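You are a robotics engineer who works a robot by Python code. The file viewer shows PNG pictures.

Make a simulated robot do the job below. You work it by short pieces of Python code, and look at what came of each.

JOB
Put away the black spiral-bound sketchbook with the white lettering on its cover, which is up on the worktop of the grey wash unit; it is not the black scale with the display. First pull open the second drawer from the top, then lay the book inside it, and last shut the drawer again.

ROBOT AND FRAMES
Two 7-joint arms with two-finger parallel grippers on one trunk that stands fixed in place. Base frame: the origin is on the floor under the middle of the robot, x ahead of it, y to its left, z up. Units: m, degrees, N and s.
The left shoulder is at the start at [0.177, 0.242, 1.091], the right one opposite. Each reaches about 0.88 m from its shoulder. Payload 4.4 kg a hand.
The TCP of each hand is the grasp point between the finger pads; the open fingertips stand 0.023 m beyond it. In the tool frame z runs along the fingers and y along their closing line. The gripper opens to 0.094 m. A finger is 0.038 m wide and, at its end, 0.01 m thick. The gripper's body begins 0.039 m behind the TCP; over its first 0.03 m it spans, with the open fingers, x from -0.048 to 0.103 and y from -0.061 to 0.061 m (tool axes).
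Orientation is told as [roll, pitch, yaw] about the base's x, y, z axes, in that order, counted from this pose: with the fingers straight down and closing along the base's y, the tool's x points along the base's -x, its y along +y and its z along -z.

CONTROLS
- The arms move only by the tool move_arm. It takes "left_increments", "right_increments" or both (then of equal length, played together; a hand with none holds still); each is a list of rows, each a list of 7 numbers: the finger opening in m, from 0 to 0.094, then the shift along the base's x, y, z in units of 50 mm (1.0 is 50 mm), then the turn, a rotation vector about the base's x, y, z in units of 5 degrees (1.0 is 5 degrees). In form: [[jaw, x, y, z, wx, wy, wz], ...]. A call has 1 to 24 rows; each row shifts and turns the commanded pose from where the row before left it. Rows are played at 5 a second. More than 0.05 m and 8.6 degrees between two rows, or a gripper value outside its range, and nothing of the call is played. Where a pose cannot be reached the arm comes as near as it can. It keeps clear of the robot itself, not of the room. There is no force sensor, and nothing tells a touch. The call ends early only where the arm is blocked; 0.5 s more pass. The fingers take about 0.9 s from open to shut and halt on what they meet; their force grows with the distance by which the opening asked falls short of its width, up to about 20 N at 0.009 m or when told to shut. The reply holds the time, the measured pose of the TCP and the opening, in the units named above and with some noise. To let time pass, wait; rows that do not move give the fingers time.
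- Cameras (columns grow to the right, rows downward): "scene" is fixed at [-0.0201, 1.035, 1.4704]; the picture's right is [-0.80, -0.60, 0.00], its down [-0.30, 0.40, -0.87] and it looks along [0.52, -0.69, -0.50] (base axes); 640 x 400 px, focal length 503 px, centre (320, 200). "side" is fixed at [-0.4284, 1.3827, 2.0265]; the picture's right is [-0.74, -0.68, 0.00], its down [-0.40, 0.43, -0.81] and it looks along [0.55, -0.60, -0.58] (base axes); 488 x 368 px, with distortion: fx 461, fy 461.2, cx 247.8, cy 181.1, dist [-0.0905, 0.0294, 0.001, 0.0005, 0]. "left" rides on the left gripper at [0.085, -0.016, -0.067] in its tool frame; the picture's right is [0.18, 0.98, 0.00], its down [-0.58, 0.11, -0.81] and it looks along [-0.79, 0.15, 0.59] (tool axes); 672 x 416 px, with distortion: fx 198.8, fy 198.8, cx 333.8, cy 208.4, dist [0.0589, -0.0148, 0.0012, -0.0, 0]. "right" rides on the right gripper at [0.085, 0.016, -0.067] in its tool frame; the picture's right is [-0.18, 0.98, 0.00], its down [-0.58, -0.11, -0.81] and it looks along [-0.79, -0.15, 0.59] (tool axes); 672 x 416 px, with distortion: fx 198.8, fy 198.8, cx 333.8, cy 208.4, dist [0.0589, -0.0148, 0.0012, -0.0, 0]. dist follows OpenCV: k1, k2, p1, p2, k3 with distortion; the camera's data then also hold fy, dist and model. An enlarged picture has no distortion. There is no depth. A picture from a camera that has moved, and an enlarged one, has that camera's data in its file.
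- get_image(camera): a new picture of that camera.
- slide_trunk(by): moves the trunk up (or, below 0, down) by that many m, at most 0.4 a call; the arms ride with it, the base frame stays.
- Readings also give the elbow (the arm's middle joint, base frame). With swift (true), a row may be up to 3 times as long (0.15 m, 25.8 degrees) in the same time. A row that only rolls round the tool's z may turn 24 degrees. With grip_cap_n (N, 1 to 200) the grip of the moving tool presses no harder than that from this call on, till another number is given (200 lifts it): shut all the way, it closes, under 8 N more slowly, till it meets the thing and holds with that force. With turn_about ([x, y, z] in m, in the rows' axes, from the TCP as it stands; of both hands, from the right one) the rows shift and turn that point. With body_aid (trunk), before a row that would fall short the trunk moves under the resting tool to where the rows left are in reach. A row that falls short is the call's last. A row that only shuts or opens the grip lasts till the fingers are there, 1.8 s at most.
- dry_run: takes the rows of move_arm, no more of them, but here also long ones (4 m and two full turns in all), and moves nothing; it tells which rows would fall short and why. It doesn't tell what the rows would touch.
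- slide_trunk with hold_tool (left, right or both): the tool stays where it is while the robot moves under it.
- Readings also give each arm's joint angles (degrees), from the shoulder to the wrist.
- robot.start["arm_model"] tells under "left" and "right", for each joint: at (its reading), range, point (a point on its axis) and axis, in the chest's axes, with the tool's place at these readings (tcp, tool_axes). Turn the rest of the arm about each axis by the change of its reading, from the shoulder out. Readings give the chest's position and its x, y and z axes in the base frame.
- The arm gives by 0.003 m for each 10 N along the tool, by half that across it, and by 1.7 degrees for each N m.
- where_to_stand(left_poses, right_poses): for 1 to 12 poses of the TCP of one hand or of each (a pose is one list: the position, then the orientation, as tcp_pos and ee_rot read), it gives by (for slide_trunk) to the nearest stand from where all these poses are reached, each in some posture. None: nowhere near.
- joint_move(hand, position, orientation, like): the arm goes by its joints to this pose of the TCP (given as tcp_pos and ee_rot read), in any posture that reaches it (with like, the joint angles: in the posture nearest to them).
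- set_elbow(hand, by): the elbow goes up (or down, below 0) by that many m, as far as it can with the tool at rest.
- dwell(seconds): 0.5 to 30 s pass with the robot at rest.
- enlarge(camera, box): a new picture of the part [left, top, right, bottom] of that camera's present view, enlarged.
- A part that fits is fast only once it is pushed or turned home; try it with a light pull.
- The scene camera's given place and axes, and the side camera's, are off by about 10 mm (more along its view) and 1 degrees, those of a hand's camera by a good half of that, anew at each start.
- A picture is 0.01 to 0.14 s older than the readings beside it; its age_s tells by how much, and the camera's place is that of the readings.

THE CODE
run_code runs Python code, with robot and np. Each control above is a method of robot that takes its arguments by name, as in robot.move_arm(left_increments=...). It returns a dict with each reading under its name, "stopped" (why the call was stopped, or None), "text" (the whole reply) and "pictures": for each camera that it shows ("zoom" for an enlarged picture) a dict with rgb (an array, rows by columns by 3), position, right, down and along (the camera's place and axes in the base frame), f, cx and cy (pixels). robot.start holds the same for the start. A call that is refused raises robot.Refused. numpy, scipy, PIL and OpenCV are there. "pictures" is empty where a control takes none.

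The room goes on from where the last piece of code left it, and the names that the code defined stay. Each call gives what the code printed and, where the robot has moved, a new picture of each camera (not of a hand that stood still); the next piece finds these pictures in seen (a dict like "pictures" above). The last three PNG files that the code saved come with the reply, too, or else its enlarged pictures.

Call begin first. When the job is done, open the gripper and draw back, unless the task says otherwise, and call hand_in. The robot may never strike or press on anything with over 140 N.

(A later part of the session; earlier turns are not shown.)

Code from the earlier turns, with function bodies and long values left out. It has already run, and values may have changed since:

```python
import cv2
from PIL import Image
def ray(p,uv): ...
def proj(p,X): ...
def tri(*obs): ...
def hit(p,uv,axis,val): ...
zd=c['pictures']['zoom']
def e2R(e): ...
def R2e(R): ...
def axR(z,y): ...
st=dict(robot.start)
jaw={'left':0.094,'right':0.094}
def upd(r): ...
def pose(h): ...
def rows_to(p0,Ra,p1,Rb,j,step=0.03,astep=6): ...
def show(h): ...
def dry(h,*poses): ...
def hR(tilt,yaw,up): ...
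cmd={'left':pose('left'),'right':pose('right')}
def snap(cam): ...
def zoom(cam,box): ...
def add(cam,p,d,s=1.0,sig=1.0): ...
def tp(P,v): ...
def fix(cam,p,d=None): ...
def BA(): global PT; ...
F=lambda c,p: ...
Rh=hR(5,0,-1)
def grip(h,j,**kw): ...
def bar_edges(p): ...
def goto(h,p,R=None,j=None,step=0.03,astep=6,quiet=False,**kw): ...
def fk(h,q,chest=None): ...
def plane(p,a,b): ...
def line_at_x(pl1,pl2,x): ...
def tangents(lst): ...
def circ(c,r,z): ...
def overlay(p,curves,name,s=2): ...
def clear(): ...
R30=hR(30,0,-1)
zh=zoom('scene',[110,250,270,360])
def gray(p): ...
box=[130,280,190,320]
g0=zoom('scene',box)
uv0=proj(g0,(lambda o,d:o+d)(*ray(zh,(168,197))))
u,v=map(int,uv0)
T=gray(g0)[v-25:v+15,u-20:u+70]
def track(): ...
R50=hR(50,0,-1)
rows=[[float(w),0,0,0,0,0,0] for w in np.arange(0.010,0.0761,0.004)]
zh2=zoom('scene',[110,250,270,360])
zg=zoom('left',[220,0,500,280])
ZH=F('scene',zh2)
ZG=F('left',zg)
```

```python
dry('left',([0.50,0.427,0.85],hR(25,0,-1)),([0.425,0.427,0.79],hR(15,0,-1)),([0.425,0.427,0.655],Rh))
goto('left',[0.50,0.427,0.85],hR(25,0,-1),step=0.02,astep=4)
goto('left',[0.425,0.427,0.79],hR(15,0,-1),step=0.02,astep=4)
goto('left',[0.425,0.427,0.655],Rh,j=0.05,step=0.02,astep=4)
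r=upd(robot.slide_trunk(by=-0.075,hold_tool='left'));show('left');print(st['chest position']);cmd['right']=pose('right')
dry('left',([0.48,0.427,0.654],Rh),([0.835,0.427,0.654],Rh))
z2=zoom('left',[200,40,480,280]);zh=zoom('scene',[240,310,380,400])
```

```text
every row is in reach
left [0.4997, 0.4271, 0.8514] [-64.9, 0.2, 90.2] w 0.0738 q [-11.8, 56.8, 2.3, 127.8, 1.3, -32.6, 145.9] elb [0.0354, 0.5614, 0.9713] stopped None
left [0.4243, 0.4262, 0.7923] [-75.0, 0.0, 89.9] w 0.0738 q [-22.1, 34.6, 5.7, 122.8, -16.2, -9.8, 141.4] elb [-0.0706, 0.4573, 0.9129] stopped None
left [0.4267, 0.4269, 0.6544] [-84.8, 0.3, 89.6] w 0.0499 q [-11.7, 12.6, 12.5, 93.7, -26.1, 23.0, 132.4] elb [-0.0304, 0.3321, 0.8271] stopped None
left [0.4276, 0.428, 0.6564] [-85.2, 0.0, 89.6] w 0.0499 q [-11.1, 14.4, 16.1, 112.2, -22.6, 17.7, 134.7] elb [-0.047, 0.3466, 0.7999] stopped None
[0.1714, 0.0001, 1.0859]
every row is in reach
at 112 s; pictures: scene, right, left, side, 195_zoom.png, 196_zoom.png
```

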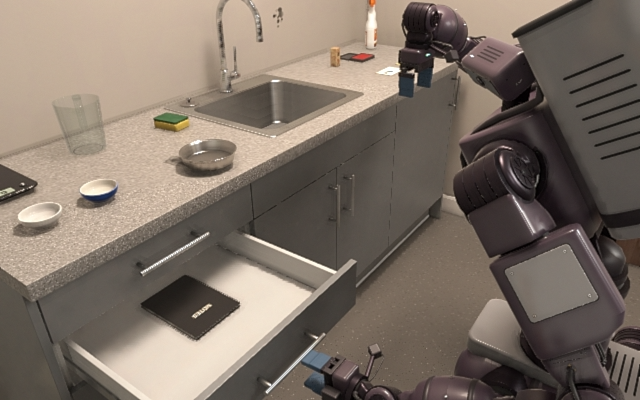

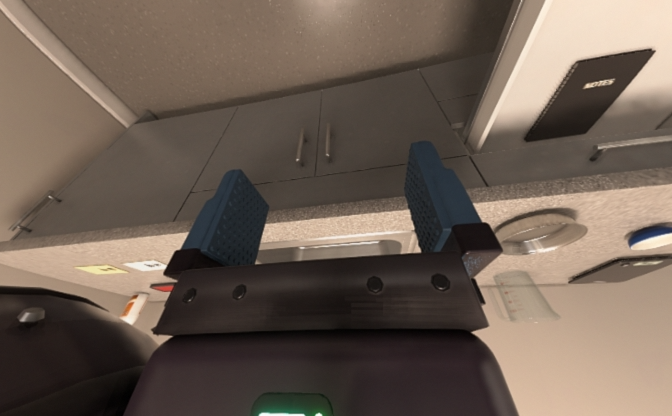

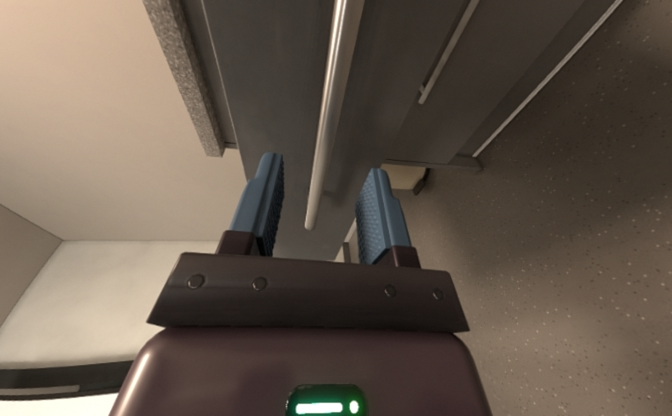

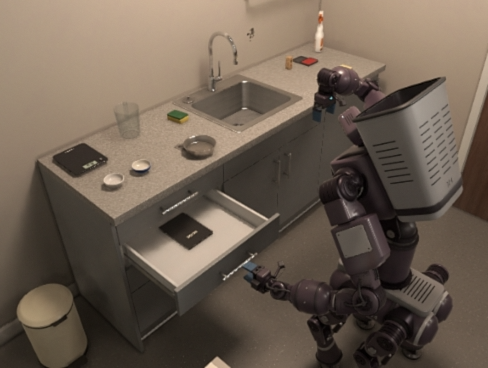

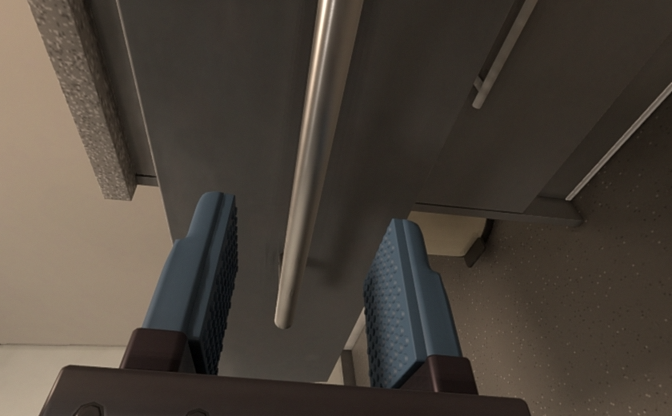

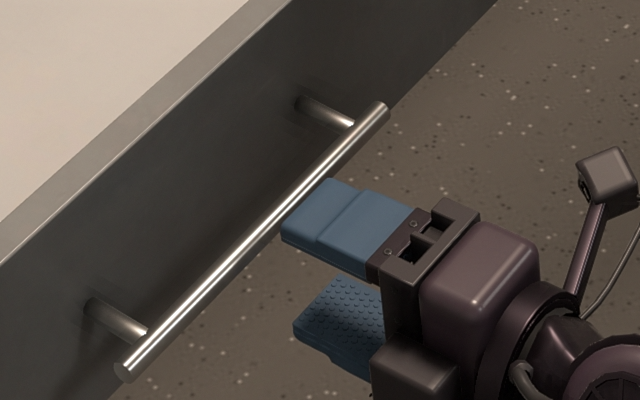

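```python
cmd['left']=pose('left')
goto('left',[0.479,0.428,0.6525],Rh,step=0.01)
grip('left',0.0)
for x in (0.50,0.60,0.70,0.78,0.818):
    goto('left',[x,0.428,0.6525],Rh,step=0.01)
    print('  lag',round(x-st['left_tcp_pos'][0],4),'bar',bar_edges(snap('left')))
    if x-st['left_tcp_pos'][0]>0.006:break
z2=zoom('left',[200,40,480,280]);zh=zoom('scene',[20,170,320,400])
```

```text
left [0.4787, 0.4275, 0.6495] [-84.9, 0.3, 90.2] w 0.0499 q [-4.5, 17.3, 14.6, 109.5, -21.7, 12.3, 134.5] elb [-0.0064, 0.3617, 0.7736] stopped None
left [0.4789, 0.4275, 0.6525] [-84.8, 0.1, 90.1] w 0.0117 q [-4.6, 17.5, 14.5, 109.8, -21.8, 11.9, 134.4] elb [-0.0054, 0.3644, 0.7758] stopped None
left [0.498, 0.4262, 0.6519] [-84.7, 0.1, 90.1] w 0.0117 q [-2.3, 18.7, 14.0, 108.8, -21.3, 10.1, 134.3] elb [0.0103, 0.3748, 0.7699] stopped None
  lag 0.002 bar 351
left [0.5968, 0.4276, 0.6521] [-84.8, 0.1, 90.0] w 0.0117 q [10.9, 24.0, 11.2, 100.8, -18.6, 3.8, 133.4] elb [0.1022, 0.3979, 0.7439] stopped None
  lag 0.0032 bar 351
left [0.697, 0.4278, 0.6536] [-84.7, 0.1, 90.0] w 0.0117 q [24.9, 27.7, 8.4, 88.7, -16.0, 1.4, 131.9] elb [0.1943, 0.4071, 0.7316] stopped None
  lag 0.003 bar 352
left [0.7785, 0.4284, 0.6525] [-84.9, 0.0, 90.0] w 0.0117 q [37.0, 29.3, 6.3, 75.2, -14.2, 3.1, 130.2] elb [0.2773, 0.3998, 0.7391] stopped None
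  lag 0.0015 bar 352
left [0.8194, 0.4272, 0.6511] [-84.9, 0.0, 89.9] w 0.0117 q [43.5, 29.8, 5.4, 67.0, -13.6, 5.1, 129.3] elb [0.3204, 0.3954, 0.7491] stopped None
  lag -0.0014 bar 352
at 125 s; pictures: scene, left, side, 210_zoom.png, 211_zoom.png
```

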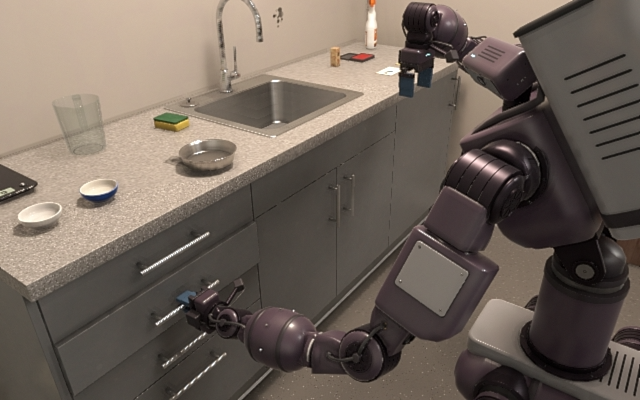

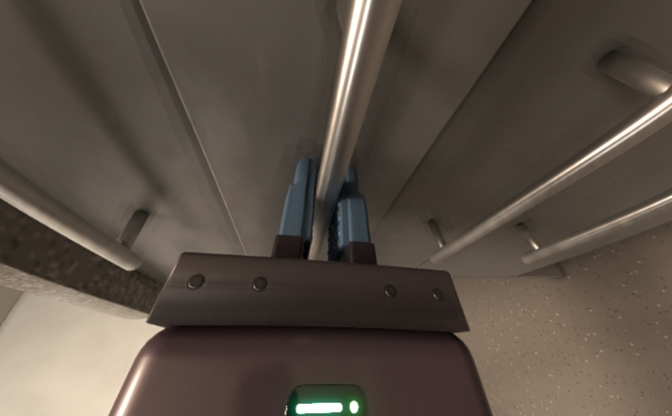

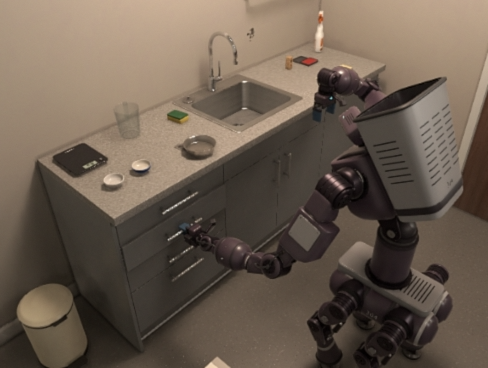

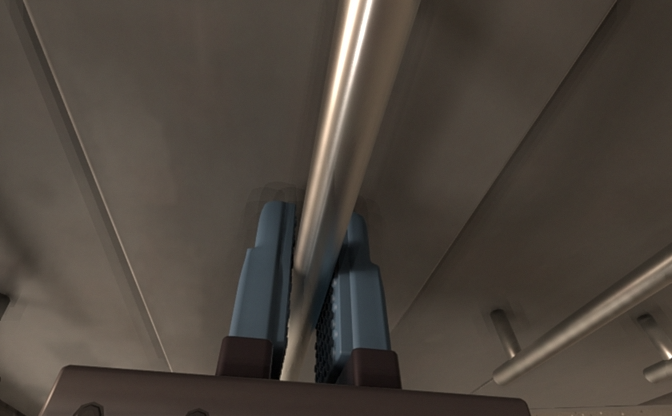

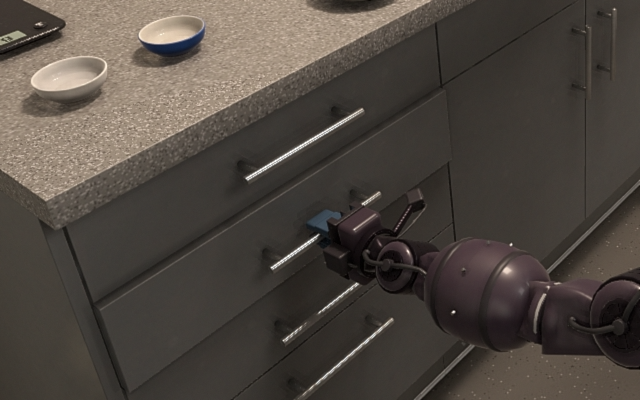

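```python
for x in (0.828,0.832,0.835):
    goto('left',[x,0.428,0.6525],Rh,step=0.003)
grip('left',0.05)
goto('left',[0.74,0.428,0.6525],Rh,step=0.015)
goto('left',[0.60,0.40,0.70],Rh,j=0.094,step=0.025)
upd(robot.dwell(seconds=1.5))
zE=zoom('scene',[20,170,320,400])
Image.fromarray(np.vstack([zd['rgb'],zE['rgb']])).save('cmp.png')
def loc(img,u,v,h=12):
    T=gray(zd)[v-h:v+h,u-h:u+h];m=cv2.matchTemplate(gray(img)[v-2*h:v+2*h,u-2*h:u+2*h],T,cv2.TM_CCOEFF_NORMED);_,mx,_,l=cv2.minMaxLoc(m);return (l[0]-h,l[1]-h),round(mx,2)
for n,(u,v) in {'h1':(247,181),'h2+':(266,266),'h2-':(374,191),'h3':(284,342),'gap':(93,303)}.items():print(n,loc(zE,u,v))
zP=zoom('scene',[140,100,280,190])
```

```text
left [0.8278, 0.428, 0.6522] [-84.8, 0.0, 90.0] w 0.0118 q [45.2, 29.8, 5.3, 64.8, -13.5, 5.6, 129.0] elb [0.331, 0.3931, 0.751] stopped None
left [0.8285, 0.4272, 0.6525] [-84.8, 0.0, 90.0] w 0.0114 q [45.5, 29.8, 5.2, 64.2, -13.4, 5.7, 128.9] elb [0.3365, 0.3928, 0.7524] stopped None
left [0.8286, 0.4272, 0.6525] [-84.8, 0.0, 90.0] w 0.0118 q [45.6, 29.8, 5.2, 64.1, -13.4, 5.8, 128.8] elb [0.333, 0.3898, 0.7526] stopped None
left [0.8349, 0.429, 0.6499] [-84.8, -0.1, 90.5] w 0.0497 q [46.3, 29.1, 6.0, 63.1, -13.7, 6.1, 128.1] elb [0.3395, 0.3872, 0.7539] stopped None
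left [0.7394, 0.426, 0.6489] [-84.8, -0.1, 90.5] w 0.0497 q [31.0, 27.9, 7.8, 82.2, -11.3, 1.9, 126.6] elb [0.2386, 0.4065, 0.7325] stopped None
left [0.5995, 0.3989, 0.6969] [-84.7, -0.1, 90.5] w 0.0935 q [10.0, 24.1, 9.7, 110.4, -8.8, -5.5, 123.5] elb [0.0924, 0.3962, 0.7452] stopped None
h1 ((0, 0), 1.0)
h2+ ((0, 0), 1.0)
h2- ((0, 0), 1.0)
h3 ((0, 0), 0.99)
gap ((0, 0), 0.99)
at 134 s; pictures: scene, left, side, cmp.png
```

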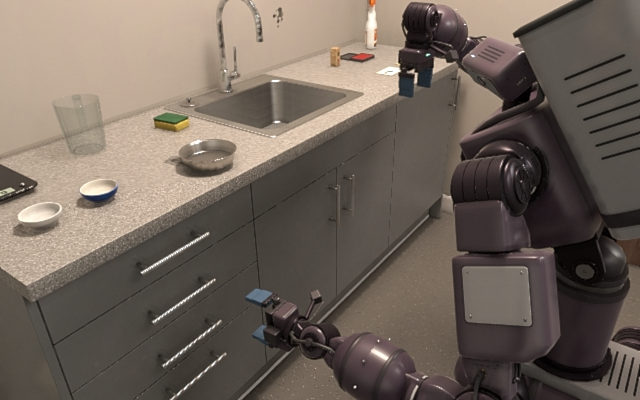

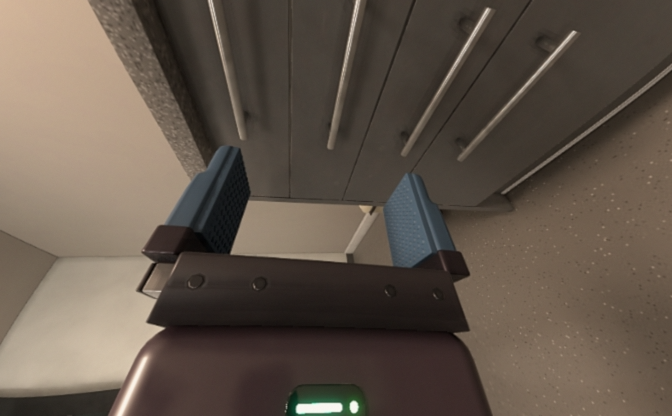

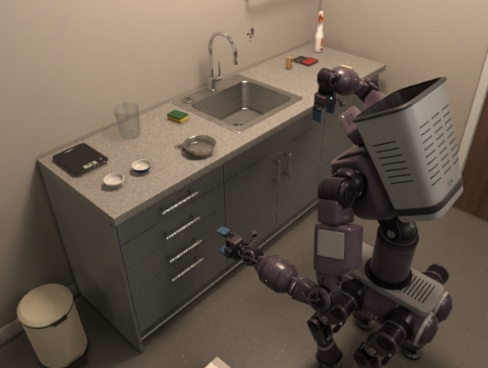

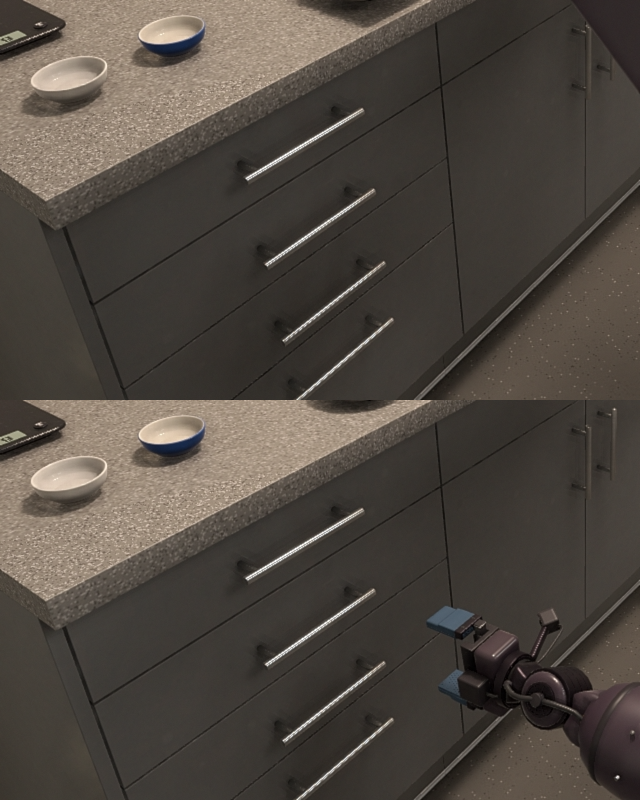

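Request:
hand_in()

```text
Handed in.
```

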